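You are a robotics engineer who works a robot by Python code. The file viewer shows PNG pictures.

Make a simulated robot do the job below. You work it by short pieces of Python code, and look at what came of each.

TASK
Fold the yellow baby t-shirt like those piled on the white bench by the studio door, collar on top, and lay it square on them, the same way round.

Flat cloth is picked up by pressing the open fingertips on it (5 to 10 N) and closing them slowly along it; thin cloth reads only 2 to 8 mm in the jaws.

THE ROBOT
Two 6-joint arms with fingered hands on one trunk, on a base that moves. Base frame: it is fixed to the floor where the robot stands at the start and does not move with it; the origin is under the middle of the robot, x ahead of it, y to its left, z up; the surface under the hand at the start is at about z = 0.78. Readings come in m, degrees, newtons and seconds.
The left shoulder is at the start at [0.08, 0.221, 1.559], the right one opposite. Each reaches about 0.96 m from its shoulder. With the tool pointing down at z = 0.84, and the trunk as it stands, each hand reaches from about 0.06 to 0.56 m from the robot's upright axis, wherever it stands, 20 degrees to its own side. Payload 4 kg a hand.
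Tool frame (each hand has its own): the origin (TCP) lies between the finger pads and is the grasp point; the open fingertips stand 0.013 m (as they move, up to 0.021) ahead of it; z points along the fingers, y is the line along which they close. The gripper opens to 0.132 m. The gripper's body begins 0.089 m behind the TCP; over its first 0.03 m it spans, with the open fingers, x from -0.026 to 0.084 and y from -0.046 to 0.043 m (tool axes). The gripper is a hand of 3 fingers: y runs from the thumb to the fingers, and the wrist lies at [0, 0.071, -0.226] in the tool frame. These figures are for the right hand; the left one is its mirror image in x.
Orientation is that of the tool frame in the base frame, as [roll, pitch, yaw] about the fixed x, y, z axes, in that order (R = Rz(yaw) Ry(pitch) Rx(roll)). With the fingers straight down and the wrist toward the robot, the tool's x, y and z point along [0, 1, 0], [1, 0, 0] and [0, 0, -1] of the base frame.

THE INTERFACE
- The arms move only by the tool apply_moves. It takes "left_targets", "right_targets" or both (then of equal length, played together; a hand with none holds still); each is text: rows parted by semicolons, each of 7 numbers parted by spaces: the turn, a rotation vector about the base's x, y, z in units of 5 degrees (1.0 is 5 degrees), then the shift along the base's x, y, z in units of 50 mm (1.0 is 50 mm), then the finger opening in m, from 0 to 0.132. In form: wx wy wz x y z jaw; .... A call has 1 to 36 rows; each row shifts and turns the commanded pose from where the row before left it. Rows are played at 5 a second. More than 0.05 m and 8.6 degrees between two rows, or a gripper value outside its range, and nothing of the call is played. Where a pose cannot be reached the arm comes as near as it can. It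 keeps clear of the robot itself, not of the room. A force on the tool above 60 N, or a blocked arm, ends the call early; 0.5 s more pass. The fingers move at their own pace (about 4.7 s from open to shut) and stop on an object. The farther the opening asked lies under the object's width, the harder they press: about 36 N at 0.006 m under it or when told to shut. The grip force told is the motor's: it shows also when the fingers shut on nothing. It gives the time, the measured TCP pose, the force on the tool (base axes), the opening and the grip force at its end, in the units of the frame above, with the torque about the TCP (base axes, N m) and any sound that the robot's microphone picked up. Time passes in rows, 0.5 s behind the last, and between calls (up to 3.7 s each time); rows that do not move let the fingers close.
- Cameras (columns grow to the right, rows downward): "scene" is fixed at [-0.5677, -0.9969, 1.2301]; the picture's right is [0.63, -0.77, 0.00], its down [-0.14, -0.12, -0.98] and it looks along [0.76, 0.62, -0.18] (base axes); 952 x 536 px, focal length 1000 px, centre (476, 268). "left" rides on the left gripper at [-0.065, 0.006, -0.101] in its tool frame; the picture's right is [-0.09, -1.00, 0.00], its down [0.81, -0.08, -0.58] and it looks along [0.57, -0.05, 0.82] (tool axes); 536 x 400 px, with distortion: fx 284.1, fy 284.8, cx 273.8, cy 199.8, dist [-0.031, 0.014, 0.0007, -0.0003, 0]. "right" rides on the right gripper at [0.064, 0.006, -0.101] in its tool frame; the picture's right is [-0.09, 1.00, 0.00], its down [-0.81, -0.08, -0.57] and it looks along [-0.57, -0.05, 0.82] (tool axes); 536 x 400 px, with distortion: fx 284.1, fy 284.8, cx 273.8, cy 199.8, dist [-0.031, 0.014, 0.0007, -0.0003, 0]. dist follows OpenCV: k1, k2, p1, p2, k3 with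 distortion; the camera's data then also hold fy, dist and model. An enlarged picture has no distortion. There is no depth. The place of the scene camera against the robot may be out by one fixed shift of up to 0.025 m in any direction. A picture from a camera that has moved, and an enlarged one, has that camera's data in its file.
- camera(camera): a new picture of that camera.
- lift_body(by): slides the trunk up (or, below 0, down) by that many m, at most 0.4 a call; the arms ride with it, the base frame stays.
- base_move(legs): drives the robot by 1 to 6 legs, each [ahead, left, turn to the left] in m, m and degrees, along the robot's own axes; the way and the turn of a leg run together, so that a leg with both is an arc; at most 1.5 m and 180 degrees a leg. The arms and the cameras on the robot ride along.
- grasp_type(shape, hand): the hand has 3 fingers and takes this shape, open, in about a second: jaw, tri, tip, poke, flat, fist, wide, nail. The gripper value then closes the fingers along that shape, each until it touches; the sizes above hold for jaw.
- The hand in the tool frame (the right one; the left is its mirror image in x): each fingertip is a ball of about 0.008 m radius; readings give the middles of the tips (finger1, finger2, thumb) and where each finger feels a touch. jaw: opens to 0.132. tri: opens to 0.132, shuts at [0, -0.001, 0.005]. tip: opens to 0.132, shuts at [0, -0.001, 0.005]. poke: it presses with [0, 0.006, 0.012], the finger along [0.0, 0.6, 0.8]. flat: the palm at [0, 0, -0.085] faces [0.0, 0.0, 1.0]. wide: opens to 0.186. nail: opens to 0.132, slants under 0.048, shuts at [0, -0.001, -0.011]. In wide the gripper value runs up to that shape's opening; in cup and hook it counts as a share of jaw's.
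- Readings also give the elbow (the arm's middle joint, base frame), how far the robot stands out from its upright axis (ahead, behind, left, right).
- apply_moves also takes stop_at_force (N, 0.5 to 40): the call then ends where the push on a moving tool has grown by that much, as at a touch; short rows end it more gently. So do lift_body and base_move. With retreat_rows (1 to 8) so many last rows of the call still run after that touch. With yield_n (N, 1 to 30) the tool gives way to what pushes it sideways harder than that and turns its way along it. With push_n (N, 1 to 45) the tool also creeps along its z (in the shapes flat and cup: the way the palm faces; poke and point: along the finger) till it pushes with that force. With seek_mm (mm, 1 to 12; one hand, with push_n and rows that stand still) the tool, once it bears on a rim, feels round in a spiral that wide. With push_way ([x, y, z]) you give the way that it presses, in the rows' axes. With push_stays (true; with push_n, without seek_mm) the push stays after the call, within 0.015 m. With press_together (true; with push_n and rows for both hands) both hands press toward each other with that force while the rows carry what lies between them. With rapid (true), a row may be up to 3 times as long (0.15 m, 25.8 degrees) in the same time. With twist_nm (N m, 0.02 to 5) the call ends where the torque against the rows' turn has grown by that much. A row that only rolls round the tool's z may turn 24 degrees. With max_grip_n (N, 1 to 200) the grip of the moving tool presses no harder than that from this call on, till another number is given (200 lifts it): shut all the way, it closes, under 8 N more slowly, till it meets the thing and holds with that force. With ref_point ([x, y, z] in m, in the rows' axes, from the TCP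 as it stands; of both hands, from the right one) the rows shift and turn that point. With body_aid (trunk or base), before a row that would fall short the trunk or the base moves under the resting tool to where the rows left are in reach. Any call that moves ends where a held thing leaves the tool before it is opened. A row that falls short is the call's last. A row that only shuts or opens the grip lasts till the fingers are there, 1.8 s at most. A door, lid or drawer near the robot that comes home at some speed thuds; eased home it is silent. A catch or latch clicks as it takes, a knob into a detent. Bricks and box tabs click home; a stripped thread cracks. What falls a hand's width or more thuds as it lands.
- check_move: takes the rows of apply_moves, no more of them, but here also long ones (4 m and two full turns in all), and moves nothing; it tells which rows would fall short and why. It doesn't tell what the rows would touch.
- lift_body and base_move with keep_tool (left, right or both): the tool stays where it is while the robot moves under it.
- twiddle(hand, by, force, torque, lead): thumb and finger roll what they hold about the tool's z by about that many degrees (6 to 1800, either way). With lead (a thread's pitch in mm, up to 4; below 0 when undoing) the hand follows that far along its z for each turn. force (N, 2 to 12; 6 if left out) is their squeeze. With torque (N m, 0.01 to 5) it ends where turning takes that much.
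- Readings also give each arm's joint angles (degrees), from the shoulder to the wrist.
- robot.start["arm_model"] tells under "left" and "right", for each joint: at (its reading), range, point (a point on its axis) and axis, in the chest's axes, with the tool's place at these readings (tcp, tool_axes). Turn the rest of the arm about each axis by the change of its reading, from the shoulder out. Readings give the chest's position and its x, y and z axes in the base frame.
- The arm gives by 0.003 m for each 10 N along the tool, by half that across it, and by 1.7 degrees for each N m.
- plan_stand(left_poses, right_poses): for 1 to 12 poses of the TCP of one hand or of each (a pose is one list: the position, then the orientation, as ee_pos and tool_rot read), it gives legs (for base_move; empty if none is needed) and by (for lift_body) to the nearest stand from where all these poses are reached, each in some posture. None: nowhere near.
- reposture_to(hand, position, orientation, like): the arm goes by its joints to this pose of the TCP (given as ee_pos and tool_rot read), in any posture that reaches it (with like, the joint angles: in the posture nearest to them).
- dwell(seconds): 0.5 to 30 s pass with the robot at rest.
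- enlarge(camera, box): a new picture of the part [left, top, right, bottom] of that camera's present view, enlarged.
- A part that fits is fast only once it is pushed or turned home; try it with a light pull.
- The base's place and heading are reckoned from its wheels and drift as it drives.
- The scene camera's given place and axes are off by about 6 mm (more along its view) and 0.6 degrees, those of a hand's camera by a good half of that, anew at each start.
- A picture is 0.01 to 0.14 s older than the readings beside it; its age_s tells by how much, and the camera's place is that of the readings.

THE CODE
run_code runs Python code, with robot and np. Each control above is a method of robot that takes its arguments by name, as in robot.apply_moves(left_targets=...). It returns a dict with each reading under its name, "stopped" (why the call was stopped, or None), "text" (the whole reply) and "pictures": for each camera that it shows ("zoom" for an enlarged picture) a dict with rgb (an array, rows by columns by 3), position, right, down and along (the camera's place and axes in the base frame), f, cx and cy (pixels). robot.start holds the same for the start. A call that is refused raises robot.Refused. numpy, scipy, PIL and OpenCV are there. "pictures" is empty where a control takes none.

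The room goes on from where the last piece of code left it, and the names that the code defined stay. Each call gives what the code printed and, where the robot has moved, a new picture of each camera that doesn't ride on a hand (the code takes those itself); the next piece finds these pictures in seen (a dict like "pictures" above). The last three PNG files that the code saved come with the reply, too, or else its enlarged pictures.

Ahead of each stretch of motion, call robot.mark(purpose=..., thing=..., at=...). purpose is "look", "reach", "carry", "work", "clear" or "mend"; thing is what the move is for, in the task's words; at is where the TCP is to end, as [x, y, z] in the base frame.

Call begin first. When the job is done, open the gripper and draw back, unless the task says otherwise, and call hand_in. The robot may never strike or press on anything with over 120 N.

Request:
begin()

```text
The code runs in /workdir/runs/start0.
clock: 0.0
left_ee_pos: [0.6805, 0.0584, 1.1077]
left_tool_rot: [-180.0, 0.0, 90.0]
left_wrist_force: [0.0, 0.0, 0.0]
left_moment: [0.0, 0.0, 0.0]
left_gripper_width: 0.1318
left_finger_force: 0.0
left_shape: jaw
left_fingertips: [[-0.0122, 0.0739, 0.0042], [0.0116, 0.0735, 0.005], [-0.0008, -0.0752, 0.0044]]
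left_joint angles: [-13.7, 68.3, 0.0, 7.8, 9.6, -114.8, 14.6]
left_elbow: [0.432, 0.135, 1.455]
right_ee_pos: [0.6003, -0.2211, 0.9421]
right_tool_rot: [-179.9, 0.0, 90.0]
right_wrist_force: [0.0, 0.0, 0.0]
right_moment: [0.0, 0.0, 0.0]
right_gripper_width: 0.1318
right_finger_force: 0.1
right_shape: jaw
right_fingertips: [[0.0122, 0.0745, 0.0047], [-0.0118, 0.0739, 0.0053], [0.0003, -0.0753, 0.0044]]
right_joint angles: [0.0, 38.6, 0.0, 37.5, 0.0, -116.0, 0.0]
right_elbow: [0.344, -0.221, 1.289]
trunk travel left (down, up): [-0.811, 0.029]
robot x, y, heading: [0.0014, 0.001, -0.1]
stands out: [0.81, 0.29, 0.31, 0.29]
chest position: [0.0061, -0.0008, 1.5584]
chest axes: [[1.0, 0.0, -0.0039], [0.0, 1.0, 0.0005], [0.0039, -0.0005, 1.0]]
at 0 s; pictures: scene
```

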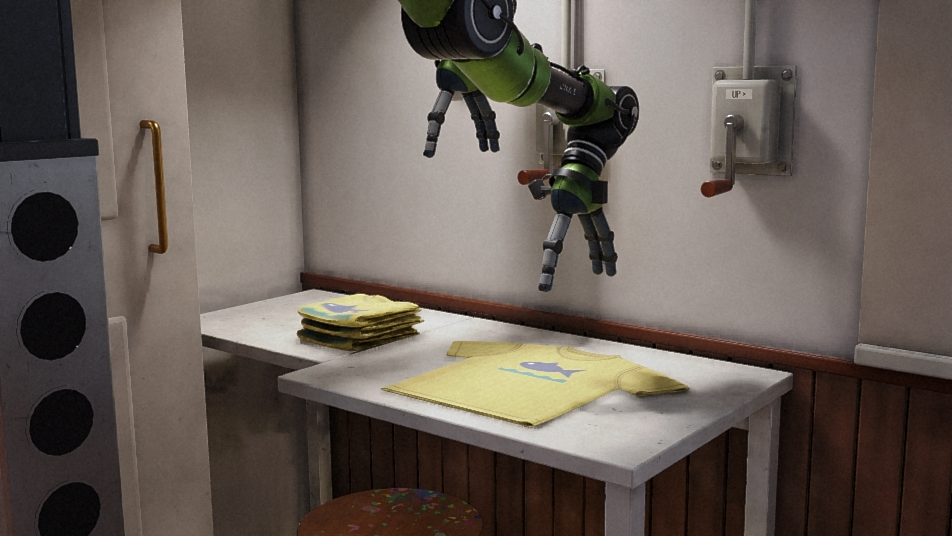

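```python
from PIL import Image
import json
print(robot.start.keys())
print(robot.start['arm_model'])
def save(p,name):
    Image.fromarray(np.asarray(p['rgb']).astype(np.uint8)).save(name)
def info(p):
    return {k:v for k,v in p.items() if k!='rgb'}
z1=robot.enlarge(camera='scene',box=[280,270,440,360])['pictures']['zoom']; save(z1,'z1.png'); print(info(z1))
L0=robot.camera(camera='left')['pictures']['left']; save(L0,'L0.png'); print(info(L0))
R0=robot.camera(camera='right')['pictures']['right']; save(R0,'R0.png'); print(info(R0))
```

```text
dict_keys(['stopped', 'text', 'clock', 'left_ee_pos', 'left_tool_rot', 'left_wrist_force', 'left_moment', 'left_gripper_width', 'left_finger_force', 'left_shape', 'left_fingertips', 'left_joint angles', 'left_elbow', 'right_ee_pos', 'right_tool_rot', 'right_wrist_force', 'right_moment', 'right_gripper_width', 'right_finger_force', 'right_shape', 'right_fingertips', 'right_joint angles', 'right_elbow', 'trunk travel left (down, up)', 'robot x, y, heading', 'stands out', 'chest position', 'chest axes', 'pictures', 'arm_model'])
{'left': {'at': [-13.66, 68.3, 0.0, 7.83, 9.59, -114.79, 14.64], 'range': [[-107.0, 107.0], [-66.0, 124.0], [0.0, 0.0], [2.0, 147.0], [-164.0, 164.0], [-115.0, 115.0], [-172.0, 172.0]], 'point': [[0.0734, 0.2216, 0.1039], [0.0738, 0.2216, 0.0003], [0.1756, 0.1969, -0.0409], [0.4264, 0.136, -0.1016], [0.5211, 0.113, -0.1643], [0.7407, 0.0597, -0.2192], [0.6961, 0.0596, -0.2732]], 'axis': [[-0.0039, 0.0005, 1.0], [-0.2361, -0.9717, -0.0005], [0.0, 0.0, 0.0], [-0.2361, -0.9717, -0.0005], [-0.9443, 0.2293, 0.2359], [-0.1946, -0.9675, 0.1615], [0.6369, 0.0006, 0.771]], 'slides': [False, False, False, False, False, False, False], 'tcp': [0.6718, 0.0595, -0.4454], 'tool_axes': [[-0.0002, 1.0, -0.0006], [1.0, 0.0002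, 0.0077], [0.0077, -0.0006, -1.0]]}, 'right': {'at': [-0.02, 38.64, 0.0, 37.48, 0.02, -115.98, 0.03], 'range': [[-107.0, 107.0], [-66.0, 124.0], [0.0, 0.0], [2.0, 147.0], [-164.0, 164.0], [-115.0, 115.0], [-172.0, 172.0]], 'point': [[0.0734, -0.22, 0.1042], [0.0738, -0.2201, 0.0005], [0.1444, -0.2201, -0.0871], [0.3387, -0.2201, -0.2676], [0.4361, -0.2201, -0.3303], [0.6621, -0.2201, -0.3852], [0.6174, -0.2201, -0.4391]], 'axis': [[0.0039, -0.0005, -1.0], [0.0003, -1.0, 0.0005], [0.0, 0.0, 0.0], [0.0003, -1.0, 0.0005], [0.9717, 0.0002, -0.2361], [0.0002, -1.0, 0.0002], [-0.6379, -0.0003, -0.7701]], 'slides': [False, False, False, False, False, False, False], 'tcp': [0.5928, -0.2202, -0.6113], 'tool_axes': [[0.0001, 1.0, -0.0006], [1.0, -0.0001, 0.0064], [0.0064, -0.0006, -1.0]]}}
{'position': array([-0.5677, -0.9969,  1.2301]), 'right': array([ 0.6329, -0.7742,  0.    ]), 'down': array([-0.1426, -0.1166, -0.9829]), 'along': array([ 0.761 ,  0.6221, -0.1842]), 'f': 5951.1, 'cx': 1166.2, 'cy': -11.7, 'age_s': 0.048}
{'position': array([ 0.6865, -0.0065,  1.2085]), 'right': array([-9.957e-01, -9.310e-02,  8.000e-04]), 'down': array([-0.0756,  0.8139,  0.576 ]), 'along': array([-0.0543,  0.5735, -0.8174]), 'f': 284.1, 'cx': 273.8, 'cy': 199.8, 'fy': 284.8, 'dist': array([-0.031 ,  0.014 ,  0.0007, -0.0003,  0.    ]), 'model': 'radial', 'age_s': 0.046}
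{'position': array([ 0.6064, -0.1556,  1.0429]), 'right': array([ 0.9957, -0.0926, -0.0023]), 'down': array([-0.0746, -0.8151,  0.5745]), 'along': array([-0.055 , -0.5718, -0.8185]), 'f': 284.1, 'cx': 273.8, 'cy': 199.8, 'fy': 284.8, 'dist': array([-0.031 ,  0.014 ,  0.0007, -0.0003,  0.    ]), 'model': 'radial', 'age_s': 0.024}
at 0 s; pictures: z1.png, L0.png, R0.png
```

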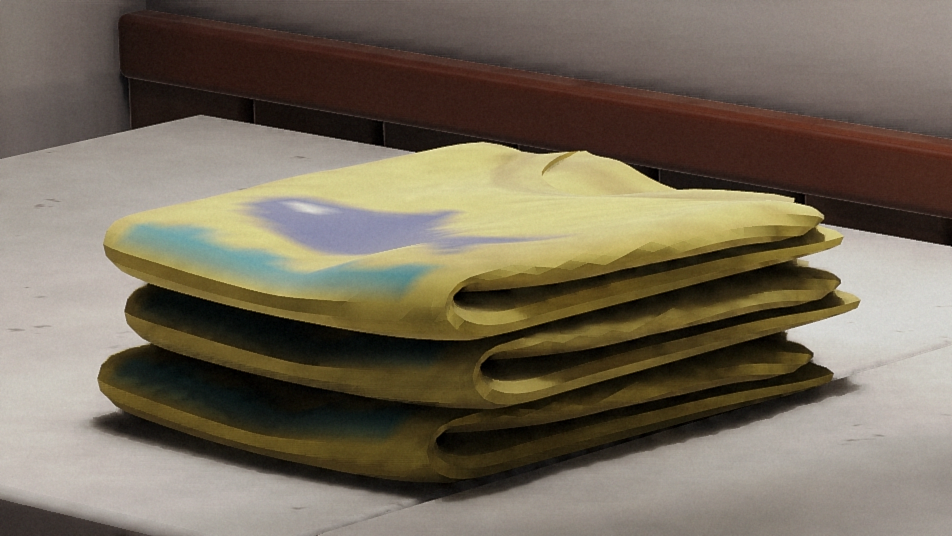

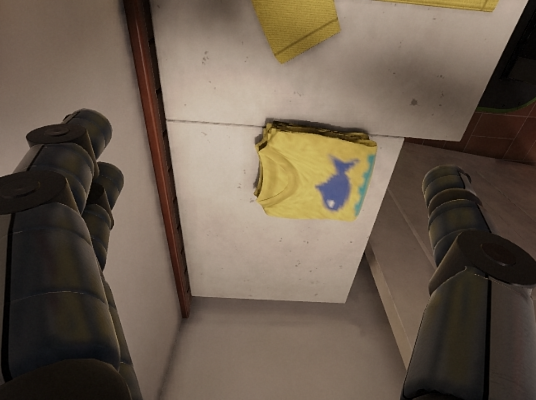

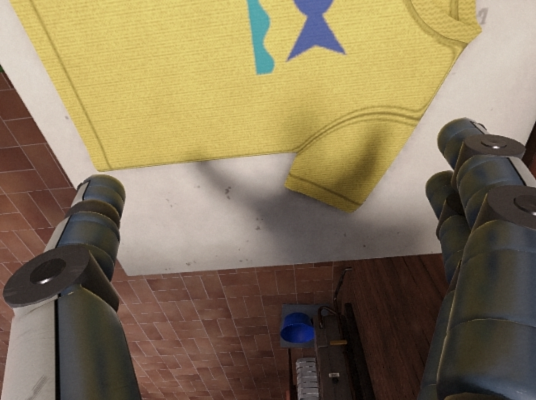

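```python
z2=robot.enlarge(camera='scene',box=[370,290,710,470])['pictures']['zoom']; save(z2,'z2.png'); print(info(z2))
z3=robot.enlarge(camera='left',box=[235,100,405,240])['pictures']['zoom']; save(z3,'z3.png'); print(info(z3))
z4=robot.enlarge(camera='scene',box=[340,285,430,355])['pictures']['zoom']; save(z4,'z4.png'); print(info(z4))
```

```text
{'position': array([-0.5677, -0.9969,  1.2301]), 'right': array([ 0.6329, -0.7742,  0.    ]), 'down': array([-0.1426, -0.1166, -0.9829]), 'along': array([ 0.761 ,  0.6221, -0.1842]), 'f': 2800.5, 'cx': 296.8, 'cy': -45.6, 'age_s': 0.048}
{'position': array([ 0.6865, -0.0065,  1.2085]), 'right': array([-9.957e-01, -9.310e-02,  8.000e-04]), 'down': array([-0.0756,  0.8139,  0.576 ]), 'along': array([-0.0543,  0.5735, -0.8174]), 'f': 797.8, 'cx': 136.6, 'cy': 282.3, 'age_s': 0.046}
{'position': array([-0.5677, -0.9969,  1.2301]), 'right': array([ 0.6329, -0.7742,  0.    ]), 'down': array([-0.1426, -0.1166, -0.9829]), 'along': array([ 0.761 ,  0.6221, -0.1842]), 'f': 7658.6, 'cx': 1172.8, 'cy': -130.2, 'age_s': 0.048}
at 0 s; pictures: z2.png, z3.png, z4.png
```

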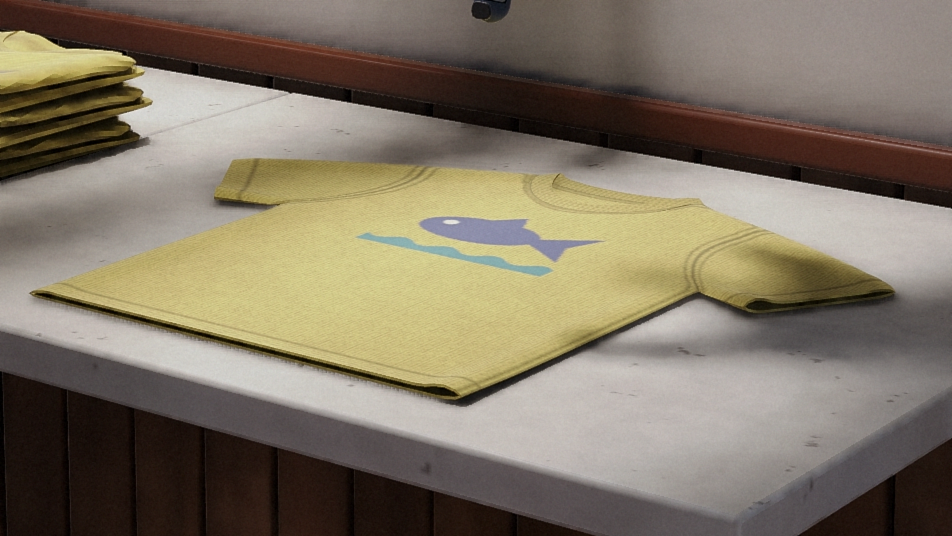

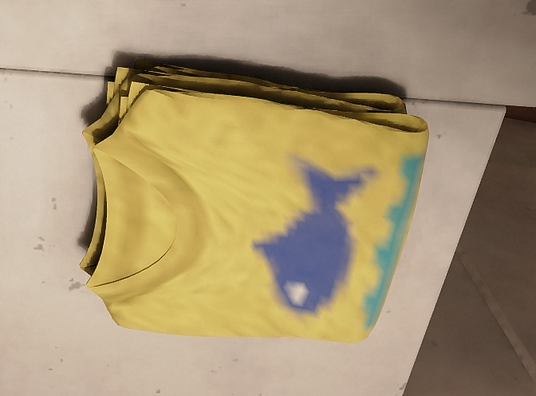

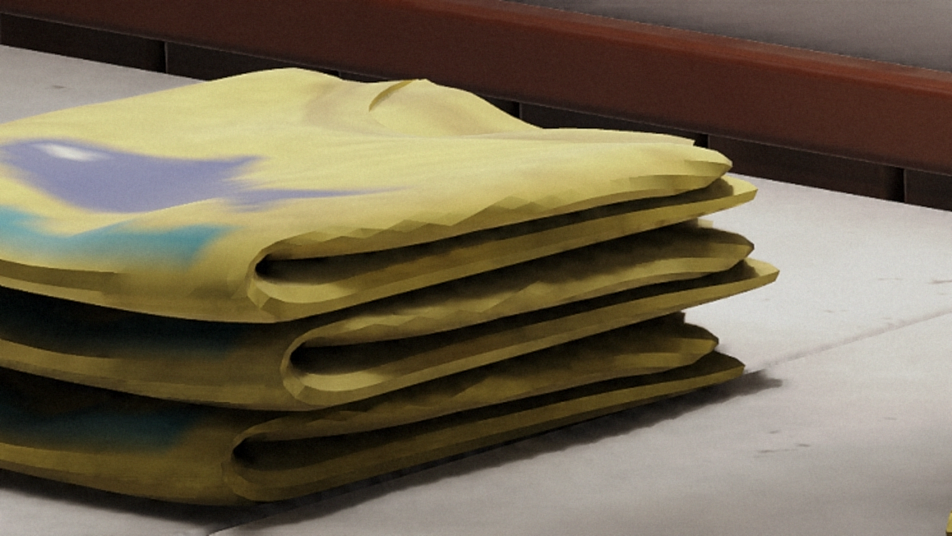

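```python
import cv2
S0=robot.camera(camera='scene')['pictures']['scene']
def proj(p,P):
    P=np.asarray(P,float); d=P-p['position']
    z=d@p['along']; x=(d@p['right'])/z; y=(d@p['down'])/z
    if 'dist' in p and p.get('dist') is not None:
        k1,k2,p1,p2,k3=p['dist']; r2=x*x+y*y
        r2c=np.minimum(r2,3)
        f=1+k1*r2c+k2*r2c*r2c
        x,y=x*f+2*p1*x*y+p2*(r2+2*x*x), y*f+p1*(r2+2*y*y)+2*p2*x*y
    u=p['f']*x+p['cx']; v=p.get('fy',p['f'])*y+p['cy']
    u=np.where(z>0.01,u,-1e4)
    return np.stack([u,v],-1)
def ray(p,u,v):
    x=(u-p['cx'])/p['f']; y=(v-p['cy'])/p.get('fy',p['f'])
    if 'dist' in p and p.get('dist') is not None:
        q=cv2.undistortPoints(np.array([[[x,y]]],float),np.eye(3),np.array(p['dist']))[0,0]; x,y=q
    d=p['along']+x*p['right']+y*p['down']; return d/np.linalg.norm(d)
def onz(p,u,v,z):
    d=ray(p,u,v); t=(z-p['position'][2])/d[2]; return p['position']+t*d
def tri(obs):
    A=np.zeros((3,3)); b=np.zeros(3)
    for p,u,v in obs:
        d=ray(p,u,v); M=np.eye(3)-np.outer(d,d); A+=M; b+=M@p['position']
    X=np.linalg.solve(A,b)
    return X,[np.linalg.norm(np.cross(X-p['position'],ray(p,u,v))) for p,u,v in obs]
def top(p,z,xr=(0.3,0.95),yr=(-0.5,0.6),s=1000,grid=True):
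    xs=np.arange(xr[1],xr[0],-1/s); ys=np.arange(yr[1],yr[0],-1/s)
    X,Y=np.meshgrid(xs,ys,indexing='ij')
    uv=proj(p,np.stack([X,Y,np.full_like(X,z)],-1)).astype(np.float32)
    im=cv2.remap(np.asarray(p['rgb']).astype(np.uint8),uv[...,0],uv[...,1],cv2.INTER_CUBIC)
    if grid:
        ov=im.copy()
        for x in np.arange(np.ceil(xr[0]*20)/20,xr[1],0.05):
            r=int(round((xr[1]-x)*s)); cv2.line(ov,(0,r),(im.shape[1],r),(255,0,0),1); cv2.putText(im,'%.2f'%x,(2,r-2),0,0.4,(0,255,255),1);cv2.putText(ov,'%.2f'%x,(2,r-2),0,0.4,(0,255,255),1)
        for y in np.arange(np.ceil(yr[0]*20)/20,yr[1],0.05):
            c=int(round((yr[1]-y)*s)); cv2.line(ov,(c,0),(c,im.shape[0]),(255,0,0),1); cv2.putText(im,'%.2f'%y,(c+2,12),0,0.4,(0,255,255),1);cv2.putText(ov,'%.2f'%y,(c+2,12),0,0.4,(0,255,255),1)
        im=cv2.addWeighted(im,0.65,ov,0.35,0)
    return im
for n,p in (('tS',S0),('tL',L0),('tR',R0)):
    Image.fromarray(top(p,0.78)).save(n+'.png')
print(tri([(z2,463,401),(R0,98,170)]))
print(tri([(z2,895,292),(R0,353,212)]))
print(tri([(z2,750,311),(R0,284,186)]))
print(tri([(z2,603,240),(R0,346,54)]))
print(tri([(z2,214,197),(L0,341,31)]))
print(tri([(z2,234,160),(L0,281,63)]))
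print(tri([(z2,30,293),(L0,494,11)]))
```

```text
(array([ 0.42033348, -0.28052677,  0.79479853]), [np.float64(0.005121365208477932), np.float64(0.005121365208477911)])
(array([ 0.6804642 , -0.36183083,  0.79426727]), [np.float64(0.007584207482630455), np.float64(0.007584207482630357)])
(array([ 0.60610415, -0.31969068,  0.79555197]), [np.float64(0.007725589679805671), np.float64(0.00772558967980556)])
(array([ 0.6622116 , -0.1981175 ,  0.79873882]), [np.float64(0.005480752602128936), np.float64(0.0054807526021290395)])
(array([0.59887838, 0.01644261, 0.79968687]), [np.float64(0.0010236407556968863), np.float64(0.001023640755697035)])
(array([0.66937492, 0.06091806, 0.79950972]), [np.float64(0.0016279289343858064), np.float64(0.001627928934385693)])
(array([ 0.41342209, -0.02182335,  0.79483076]), [np.float64(0.0027380376020829213), np.float64(0.0027380376020827886)])
at 0 s; pictures: tS.png, tL.png, tR.png
```

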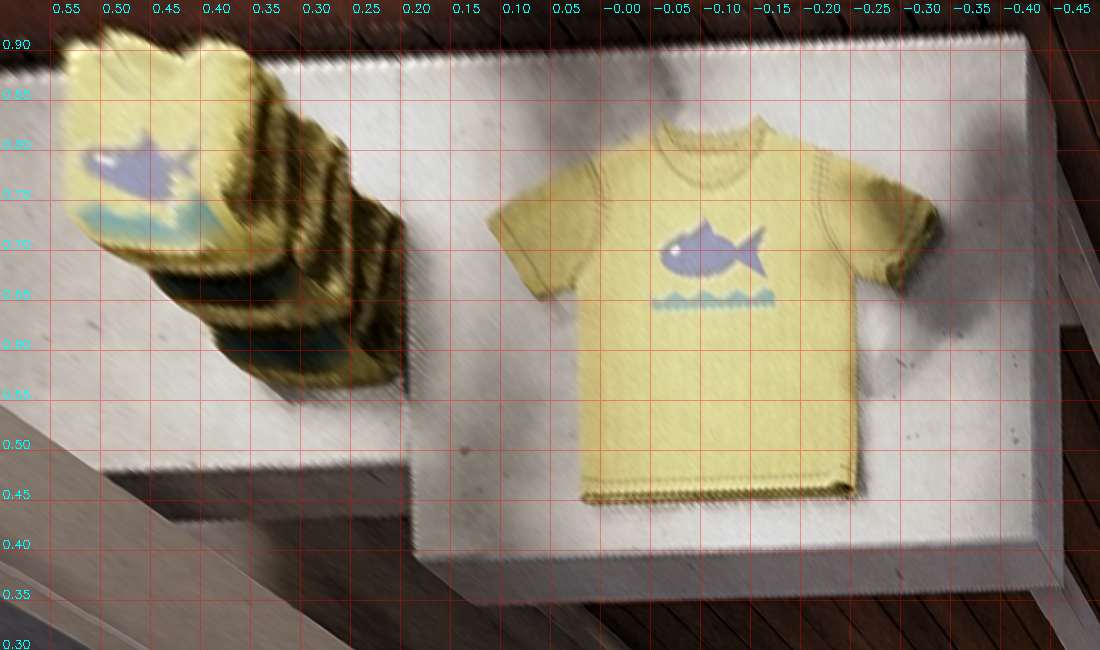

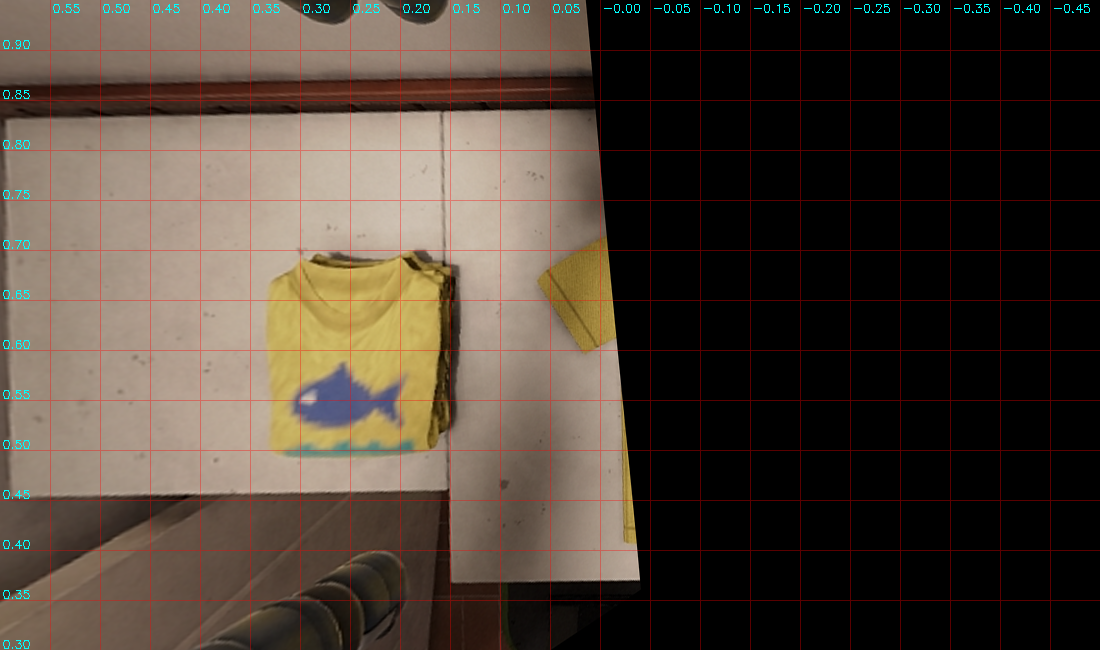

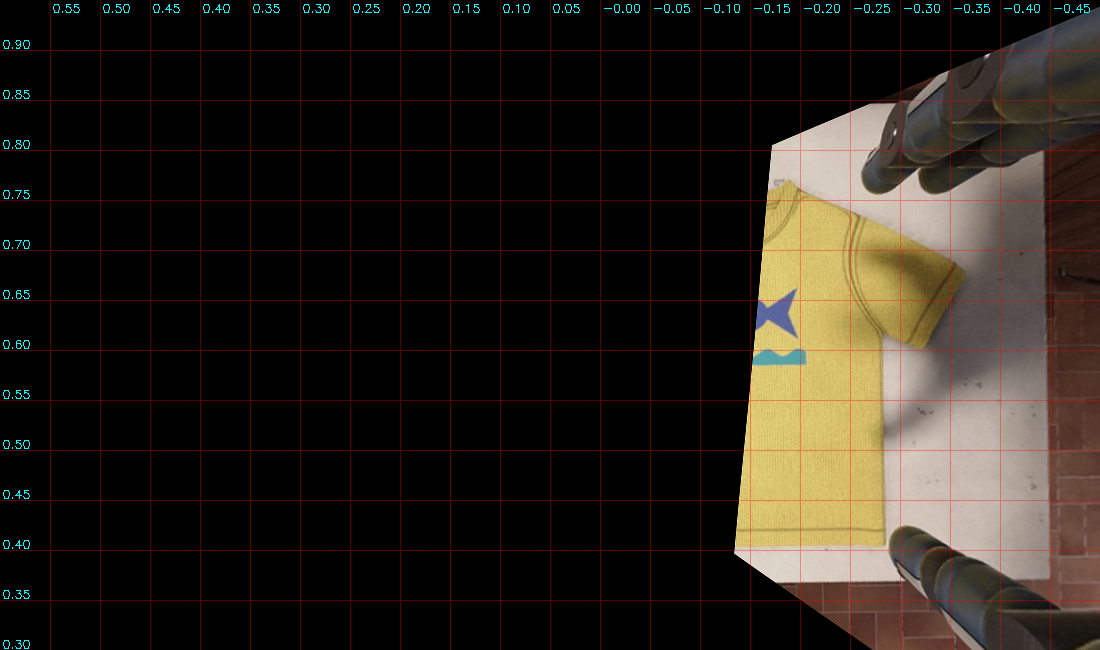

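```python
z5=robot.enlarge(camera='scene',box=[400,20,820,300])['pictures']['zoom']; save(z5,'z5.png'); print(info(z5))
z6=robot.enlarge(camera='scene',box=[500,200,660,300])['pictures']['zoom']; save(z6,'z6.png'); print(info(z6))
z7=robot.enlarge(camera='scene',box=[390,80,550,180])['pictures']['zoom']; save(z7,'z7.png'); print(info(z7))
from scipy.spatial.transform import Rotation as Rot
def Rof(rpy): return Rot.from_euler('xyz',rpy,degrees=True).as_matrix()
st=robot.start
for h,z in (('right',z6),('left',z7)):
    R=Rof(st[h+'_tool_rot']); P=np.array(st[h+'_ee_pos'])+np.array(st[h+'_fingertips'])@R.T
    print(h,P,proj(z,P))
```

```text
{'position': array([-0.5677, -0.9969,  1.2301]), 'right': array([ 0.6329, -0.7742,  0.    ]), 'down': array([-0.1426, -0.1166, -0.9829]), 'along': array([ 0.761 ,  0.6221, -0.1842]), 'f': 1914.6, 'cx': 219.5, 'cy': 474.7, 'age_s': 0.048}
{'position': array([-0.5677, -0.9969,  1.2301]), 'right': array([ 0.6329, -0.7742,  0.    ]), 'down': array([-0.1426, -0.1166, -0.9829]), 'along': array([ 0.761 ,  0.6221, -0.1842]), 'f': 5361.0, 'cx': -81.4, 'cy': 364.5, 'age_s': 0.048}
{'position': array([-0.5677, -0.9969,  1.2301]), 'right': array([ 0.6329, -0.7742,  0.    ]), 'down': array([-0.1426, -0.1166, -0.9829]), 'along': array([ 0.761 ,  0.6221, -0.1842]), 'f': 5361.0, 'cx': 508.2, 'cy': 1007.7, 'age_s': 0.048}
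right [[ 0.67479168 -0.2089      0.93726998]
 [ 0.67419064 -0.2329      0.93667103]
 [ 0.52499244 -0.2208      0.93783143]] [[553.06911066 432.02130401]
 [625.82038873 445.3481942 ]
 [274.02508843 524.99293605]]
left [[0.7544 0.0462 1.1035]
 [0.754  0.07   1.1027]
 [0.6053 0.0576 1.1033]] [[601.43596002 414.46601018]
 [541.48048804 413.48213392]
 [255.83215106 442.9830904 ]]
at 0 s; pictures: z5.png, z6.png, z7.png
```

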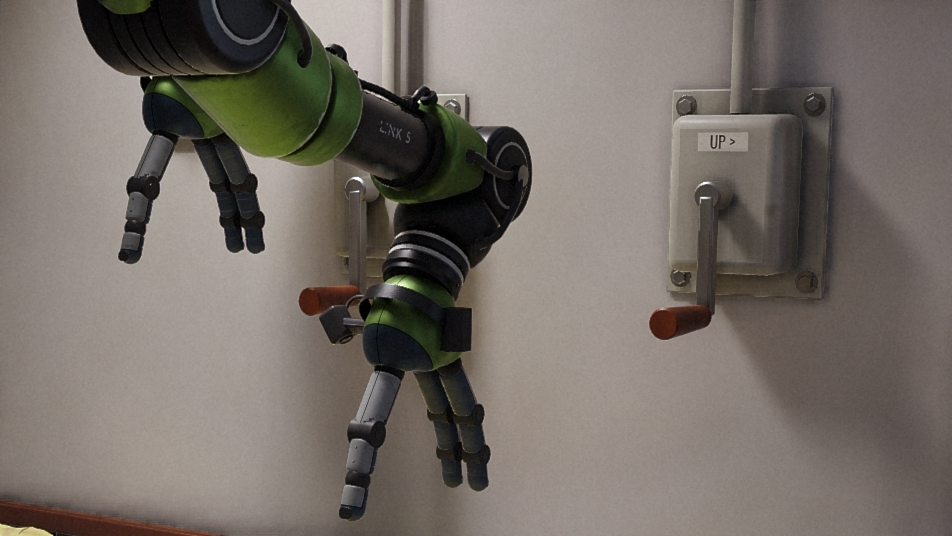

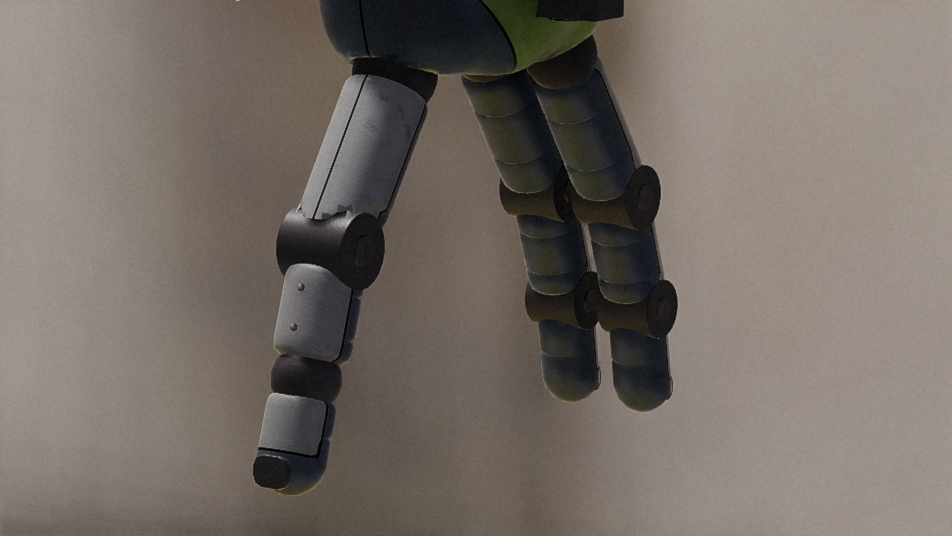

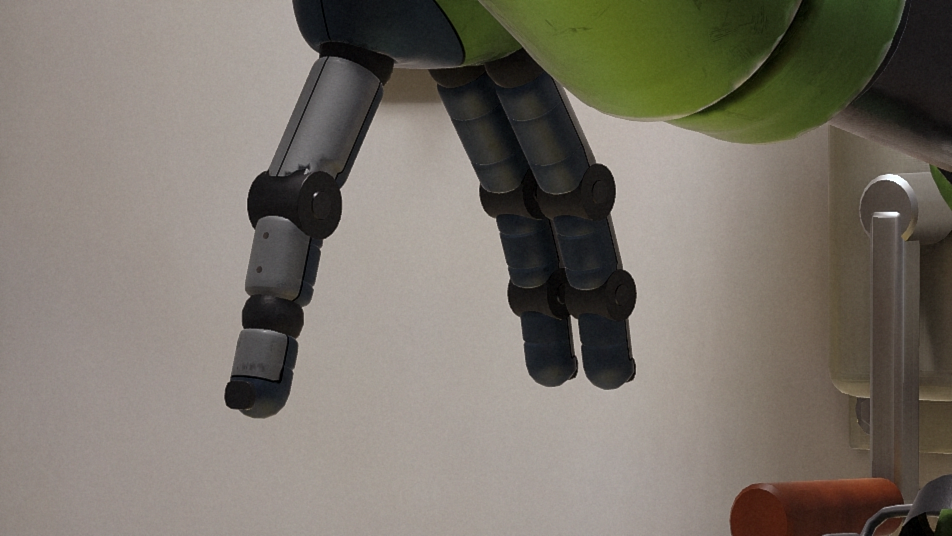

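```python
from scipy.optimize import least_squares
obs=[]
R=Rof(st['right_tool_rot']); P=np.array(st['right_ee_pos'])+np.array(st['right_fingertips'])@R.T
for X,uv in zip(P,[(571,374),(641,384),(296,464)]): obs.append((z6,X,uv,1.0))
R=Rof(st['left_tool_rot']); P=np.array(st['left_ee_pos'])+np.array(st['left_fingertips'])@R.T
for X,uv in zip(P,[(607,365),(549,362),(263,391)]): obs.append((z7,X,uv,1.0))
pairs=[(z2,(463,401),R0,(98,170)),(z2,(895,292),R0,(353,212)),(z2,(750,311),R0,(284,186)),(z2,(603,240),R0,(346,54)),(z2,(214,197),L0,(341,31)),(z2,(234,160),L0,(281,63)),(z2,(30,293),L0,(494,11)),(S0,(278,377),L0,(461,141)),(S0,(634,471),R0,(127,276)),(z1,(201,115),L0,(191,296)),(z2,(559,263),R0,(286,61))]
def fix(p,x):
    q=dict(p); Rr=Rot.from_rotvec(x[3:6]).as_matrix()
    q['position']=p['position']+x[:3]
    for k in ('right','down','along'): q[k]=Rr@p[k]
    return q
def res(x):
    r=[]
    for p,X,uv,w in obs:
        r+=list((proj(fix(p,x),X)-uv)/p['f']*1.5/0.0015)
    for a,ua,b,ub in pairs:
        X,e=tri([(fix(a,x),*ua),(b,*ub)]); r.append(e[0]*2/0.003)
    r+=list(x[:3]/0.015)+list(x[3:6]/0.01)
    return np.array(r)
sol=least_squares(res,np.zeros(6)); XS=sol.x; print(XS,np.round(sol.fun,1))
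for a,ua,b,ub in pairs: print(np.round(tri([(fix(a,XS),*ua),(b,*ub)])[0],4))
Sf=fix(S0,XS); z5f=fix(z5,XS)
def onx(p,u,v,x):
    d=ray(p,u,v); return p['position']+(x-p['position'][0])/d[0]*d
def ony(p,u,v,y):
    d=ray(p,u,v); return p['position']+(y-p['position'][1])/d[1]*d
for uv in [(672,90),(833,88),(828,298),(668,293),(468,95),(335,280)]: print(uv,onx(z5f,*uv,0.875))
for y in (-0.27,-0.25,-0.23,-0.2): print('handle',ony(z5f,664,324,y),ony(z5f,708,195,y))
for y in (0.0,0.03,0.06,0.1): print('handle1',ony(z5f,311,302,y),ony(z5f,355,189,y))
Image.fromarray(top(Sf,0.785)).save('tS.png')
```

```text
[-0.00125919  0.01294646 -0.02084502  0.00519971  0.0008351  -0.00569142] [ 0.  -0.1  0.7  0.3 -0.3 -0.3  0.1 -0.4 -0.4  0.1 -0.1 -0.4  1.5  0.1
  0.9  0.7  1.1  1.5  1.5  0.7  0.   0.6  1.7 -0.1  0.9 -1.4  0.5  0.1
 -0.6]
[ 0.4097 -0.2839  0.7831]
[ 0.6783 -0.3624  0.7831]
[ 0.6023 -0.3211  0.7834]
[ 0.6625 -0.1968  0.7839]
[0.5955 0.0177 0.7859]
[0.6684 0.0637 0.785 ]
[ 0.4062 -0.0227  0.7832]
[0.3633 0.1506 0.7789]
[ 0.3702 -0.4512  0.7794]
[0.8322 0.5948 0.7809]
[ 0.6137 -0.1991  0.783 ]
(672, 90) [ 0.875      -0.28313809  1.23209707]
(833, 88) [ 0.875      -0.4152335   1.23181438]
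(828, 298) [ 0.875      -0.4200164   1.07289163]
(668, 293) [ 0.875      -0.28635037  1.0698093 ]
(468, 95) [ 0.875      -0.09281707  1.23041822]
(335, 280) [0.875      0.04658724 1.06452203]
handle [ 0.90357079 -0.27        1.04106332] [ 0.97822684 -0.27        1.14526537]
handle [ 0.94482081 -0.25        1.03635177] [ 1.02156821 -0.25        1.14347282]
handle [ 0.98607084 -0.23        1.03164021] [ 1.06490957 -0.23        1.14168028]
handle [ 1.04794587 -0.2         1.02457287] [ 1.12992162 -0.2         1.13899147]
handle1 [0.77410522 0.         1.05434463] [0.83927752 0.         1.14956885]
handle1 [0.81505424 0.03       1.04962153] [0.88221359 0.03       1.14774906]
handle1 [0.85600326 0.06       1.04489843] [0.92514967 0.06       1.14592928]
handle1 [0.91060196 0.1        1.03860097] [0.98239776 0.1        1.1435029 ]
at 0 s; pictures: tS.png
```

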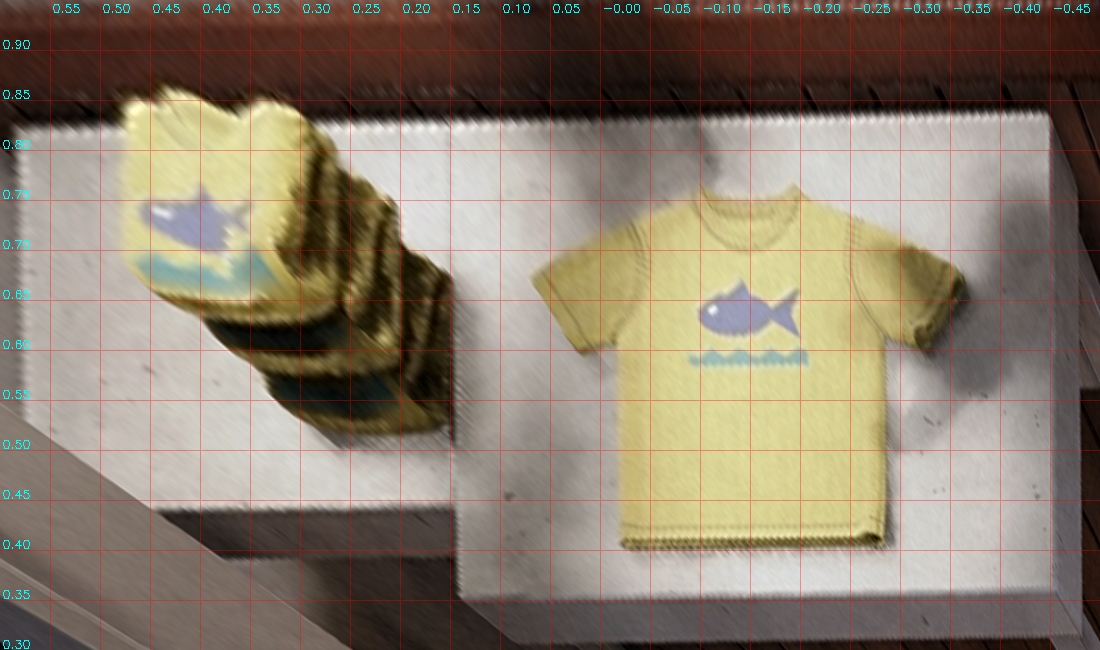

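```python
z8=robot.enlarge(camera='left',box=[330,0,536,400])['pictures']['zoom']; save(z8,'z8.png'); print(info(z8))
z9=robot.enlarge(camera='scene',box=[0,0,480,536])['pictures']['zoom']; save(z9,'z9.png'); print(info(z9))
z1f=fix(z1,XS); z4f=fix(z4,XS)
print('eye',tri([(z1f,313,208),(z3,296,294)]))
print('tail tip near',tri([(z1f,545,240),(z3,375,168)]))
print('fin',tri([(z1f,335,200),(z3,254,245)]))
print('collar L',tri([(z1f,583,151),(z3,88,285)]))
print('collar R',tri([(z1f,795,198),(z3,92,148)]))
print('shoulder L',tri([(z1f,480,143),(z3,120,326)]))
print('shoulder R',tri([(z1f,822,215),(z3,148,88)]))
print('near L',tri([(z1f,106,238),(z3,364,340)]))
print('near R',tri([(z1f,450,305),(z3,428,128)]))
Image.fromarray(top(z3,0.848,xr=(0.46,0.74),yr=(0.1,0.38),s=3000)).save('tP.png')
```

```text
{'position': array([ 0.6865, -0.0065,  1.2085]), 'right': array([-9.957e-01, -9.310e-02,  8.000e-04]), 'down': array([-0.0756,  0.8139,  0.576 ]), 'along': array([-0.0543,  0.5735, -0.8174]), 'f': 277.0, 'cx': 263.6, 'cy': 197.9, 'age_s': 0.046}
{'position': array([-0.5677, -0.9969,  1.2301]), 'right': array([ 0.6329, -0.7742,  0.    ]), 'down': array([-0.1426, -0.1166, -0.9829]), 'along': array([ 0.761 ,  0.6221, -0.1842]), 'f': 1000.2, 'cx': 476.0, 'cy': 268.0, 'age_s': 0.048}
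eye (array([0.57026362, 0.2524736 , 0.83919909]), [np.float64(0.0001451014662612364), np.float64(0.0001451014662612796)])
tail tip near (array([0.55687653, 0.15632813, 0.85030362]), [np.float64(0.008615282734190117), np.float64(0.008615282734190023)])
fin (array([0.58775901, 0.24236443, 0.83146665]), [np.float64(0.01609964945256082), np.float64(0.01609964945256081)])
collar L (array([0.68901379, 0.26087307, 0.83457991]), [np.float64(0.0005309219001425456), np.float64(0.0005309219001425701)])
collar R (array([0.69189224, 0.17654153, 0.83096077]), [np.float64(0.0007443002934774957), np.float64(0.000744300293477268)])
shoulder L (array([0.66891799, 0.28561303, 0.83769294]), [np.float64(0.00040276596341589206), np.float64(0.00040276596341567544)])
shoulder R (array([0.66589529, 0.14086669, 0.83504613]), [np.float64(0.0017687701593404766), np.float64(0.0017687701593402385)])
near L (array([0.52101973, 0.28531015, 0.83483663]), [np.float64(8.48374672916371e-05), np.float64(8.48374672914066e-05)])
near R (array([0.5234545, 0.1480915, 0.8346271]), [np.float64(0.0008368021379454405), np.float64(0.0008368021379455555)])
at 0 s; pictures: z8.png, z9.png, tP.png
```

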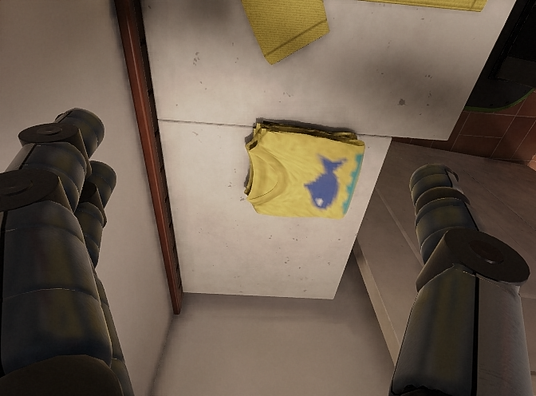

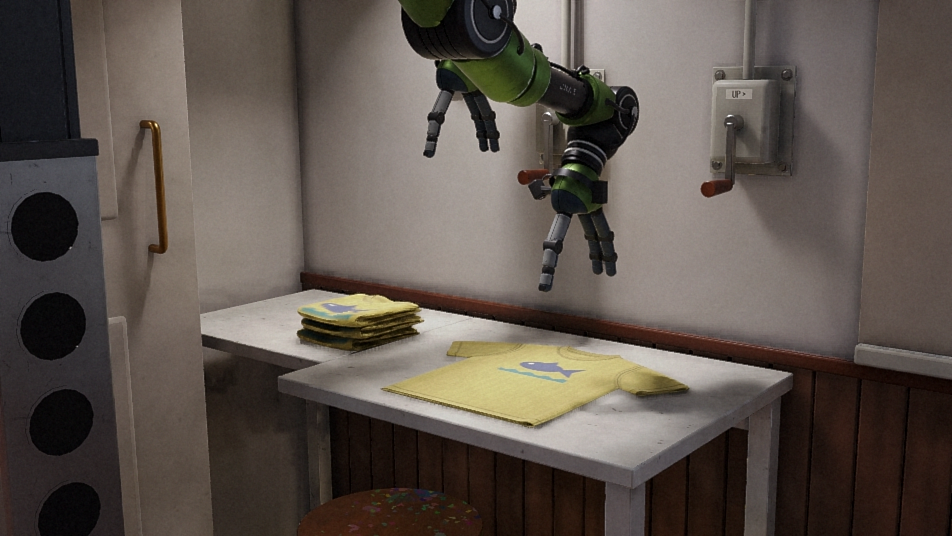

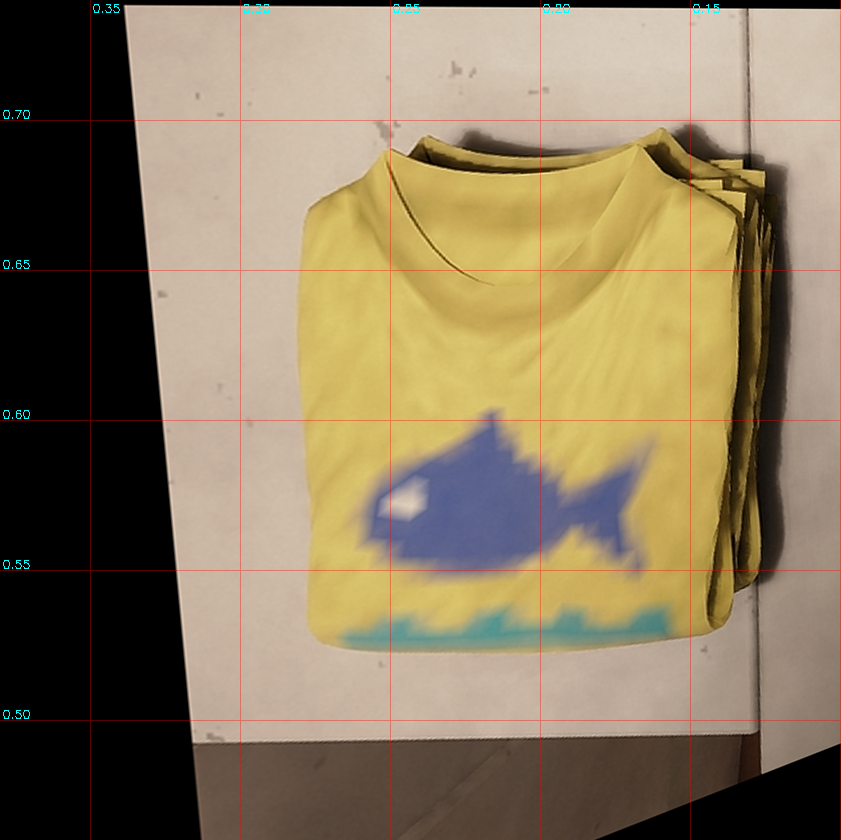

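```python
d1=ray(Sf,200,320); d2=ray(L0,366,247); d3=ray(L0,408,366)
for d in (d2,d3):
    t=np.linalg.solve(np.array([d1[:2],-d[:2]]).T,(L0['position']-Sf['position'])[:2]); print(Sf['position']+t[0]*d1, L0['position']+t[1]*d)
print('floor line door',onz(L0,410,143,0.0),onz(L0,470,152,0.0),onz(L0,536,168,0.0))
print('stool',[onz(Sf,*uv,0.45).round(2) for uv in [(300,525),(390,489),(481,522)]])
print('handle',[ony(Sf,160,125,y).round(2) for y in (0.35,0.4,0.45)],[ony(Sf,160,250,y).round(2) for y in (0.35,0.4,0.45)])
AM=robot.start['arm_model']
def rodr(a,t):
    a=np.asarray(a,float); n=np.linalg.norm(a)
    if n<1e-9: return np.eye(3)
    a=a/n; K=np.array([[0,-a[2],a[1]],[a[2],0,-a[0]],[-a[1],a[0],0]])
    return np.eye(3)+np.sin(t)*K+(1-np.cos(t))*K@K
CH0=np.array(st['chest position']); CA0=np.array(st['chest axes']).T
def fk(h,q,chest=None,CA=None):
    m=AM[h]; R=np.eye(3); t=np.zeros(3); pts=[]; axs=[]
    chest=CH0 if chest is None else chest; CA=CA0 if CA is None else CA
    for i in range(7):
        p=np.array(m['point'][i]); pts.append(chest+CA@(R@p+t)); axs.append(CA@R@np.array(m['axis'][i]))
        Ri=rodr(m['axis'][i],np.radians(q[i]-m['at'][i]))
        t=t+R@(p-Ri@p); R=R@Ri
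    return chest+CA@(R@np.array(m['tcp'])+t), CA@R@np.array(m['tool_axes']).T, np.array(pts), np.array(axs)
IDX=[0,1,3,4,5,6]
def ik(h,P,Rt,q0,chest=None,CA=None,it=60):
    q=np.array(q0,float); rg=np.array(AM[h]['range'])
    for k in range(it):
        p,R,pts,axs=fk(h,q,chest,CA)
        e=np.r_[P-p,0.3*Rot.from_matrix(Rt@R.T).as_rotvec()]
        if np.linalg.norm(e)<2e-5: break
        J=np.array([np.r_[np.cross(axs[i],p-pts[i]),0.3*axs[i]] for i in IDX]).T
        dq=np.degrees(np.linalg.solve(J.T@J+1e-4*np.eye(6),J.T@e))
        dq*=min(1,15/max(1e-9,np.abs(dq).max()))
        q[IDX]+=dq; q=np.clip(q,rg[:,0],rg[:,1])
    p,R,pts,axs=fk(h,q,chest,CA)
    return q,np.linalg.norm(P-p),np.degrees(Rot.from_matrix(Rt@R.T).magnitude()),pts
for h in ('left','right'):
    p,R,pts,axs=fk(h,st[h+'_joint angles']); print(p,st[h+'_ee_pos']); print(pts.round(3)); print(((pts[4:]-p)@R).round(3))
RD=np.array([[0,1,0],[1,0,0],[0,0,-1.]]).T
def ori(yaw=0,pitch=0,roll=0):
    # yaw about z from the start pose; pitch>0: fingers point forward (+x); roll>0: fingers point to +y
    return rodr([1,0,0],np.radians(roll))@rodr([0,1,0],np.radians(-pitch))@rodr([0,0,1],np.radians(yaw))@RD
print(ori(0,30,0)[:,2],ori(0,0,30)[:,2])
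```

```text
[0.43167927 0.43534808 0.81227095] [0.43167927 0.43534808 0.73873849]
[0.43332047 0.43767595 0.81161983] [0.43332047 0.43767595 0.9987503 ]
floor line door [0.012417   0.46593392 0.        ] [-0.28855067  0.48171935  0.        ] [-0.65697129  0.53176842  0.        ]
stool [array([0.51, 0.29, 0.45]), array([0.72, 0.28, 0.45]), array([0.72, 0.05, 0.45])]
handle [array([0.32, 0.35, 1.15]), array([0.35, 0.4 , 1.15]), array([0.39, 0.45, 1.14])] [array([0.31, 0.35, 0.96]), array([0.34, 0.4 , 0.95]), array([0.37, 0.45, 0.94])]
[0.67582714 0.05845528 1.11029079] [0.6805, 0.0584, 1.1077]
[[0.08  0.221 1.662]
 [0.08  0.221 1.559]
 [0.182 0.196 1.517]
 [0.432 0.135 1.455]
 [0.526 0.112 1.392]
 [0.746 0.059 1.336]
 [0.701 0.059 1.282]]
[[ 0.053 -0.149 -0.282]
 [ 0.     0.071 -0.226]
 [-0.     0.026 -0.172]]
[ 0.59612887 -0.22090946  0.94443017] [0.6003, -0.2211, 0.9421]
[[ 0.08  -0.221  1.662]
 [ 0.08  -0.221  1.559]
 [ 0.15  -0.221  1.471]
 [ 0.344 -0.221  1.289]
 [ 0.441 -0.221  1.226]
 [ 0.666 -0.221  1.17 ]
 [ 0.622 -0.221  1.117]]
[[ 0.    -0.155 -0.282]
 [-0.     0.071 -0.226]
 [-0.     0.026 -0.172]]
[ 0.5        0.        -0.8660254] [ 0.         0.5       -0.8660254]
at 0 s; pictures: none, as the robot has not moved
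```

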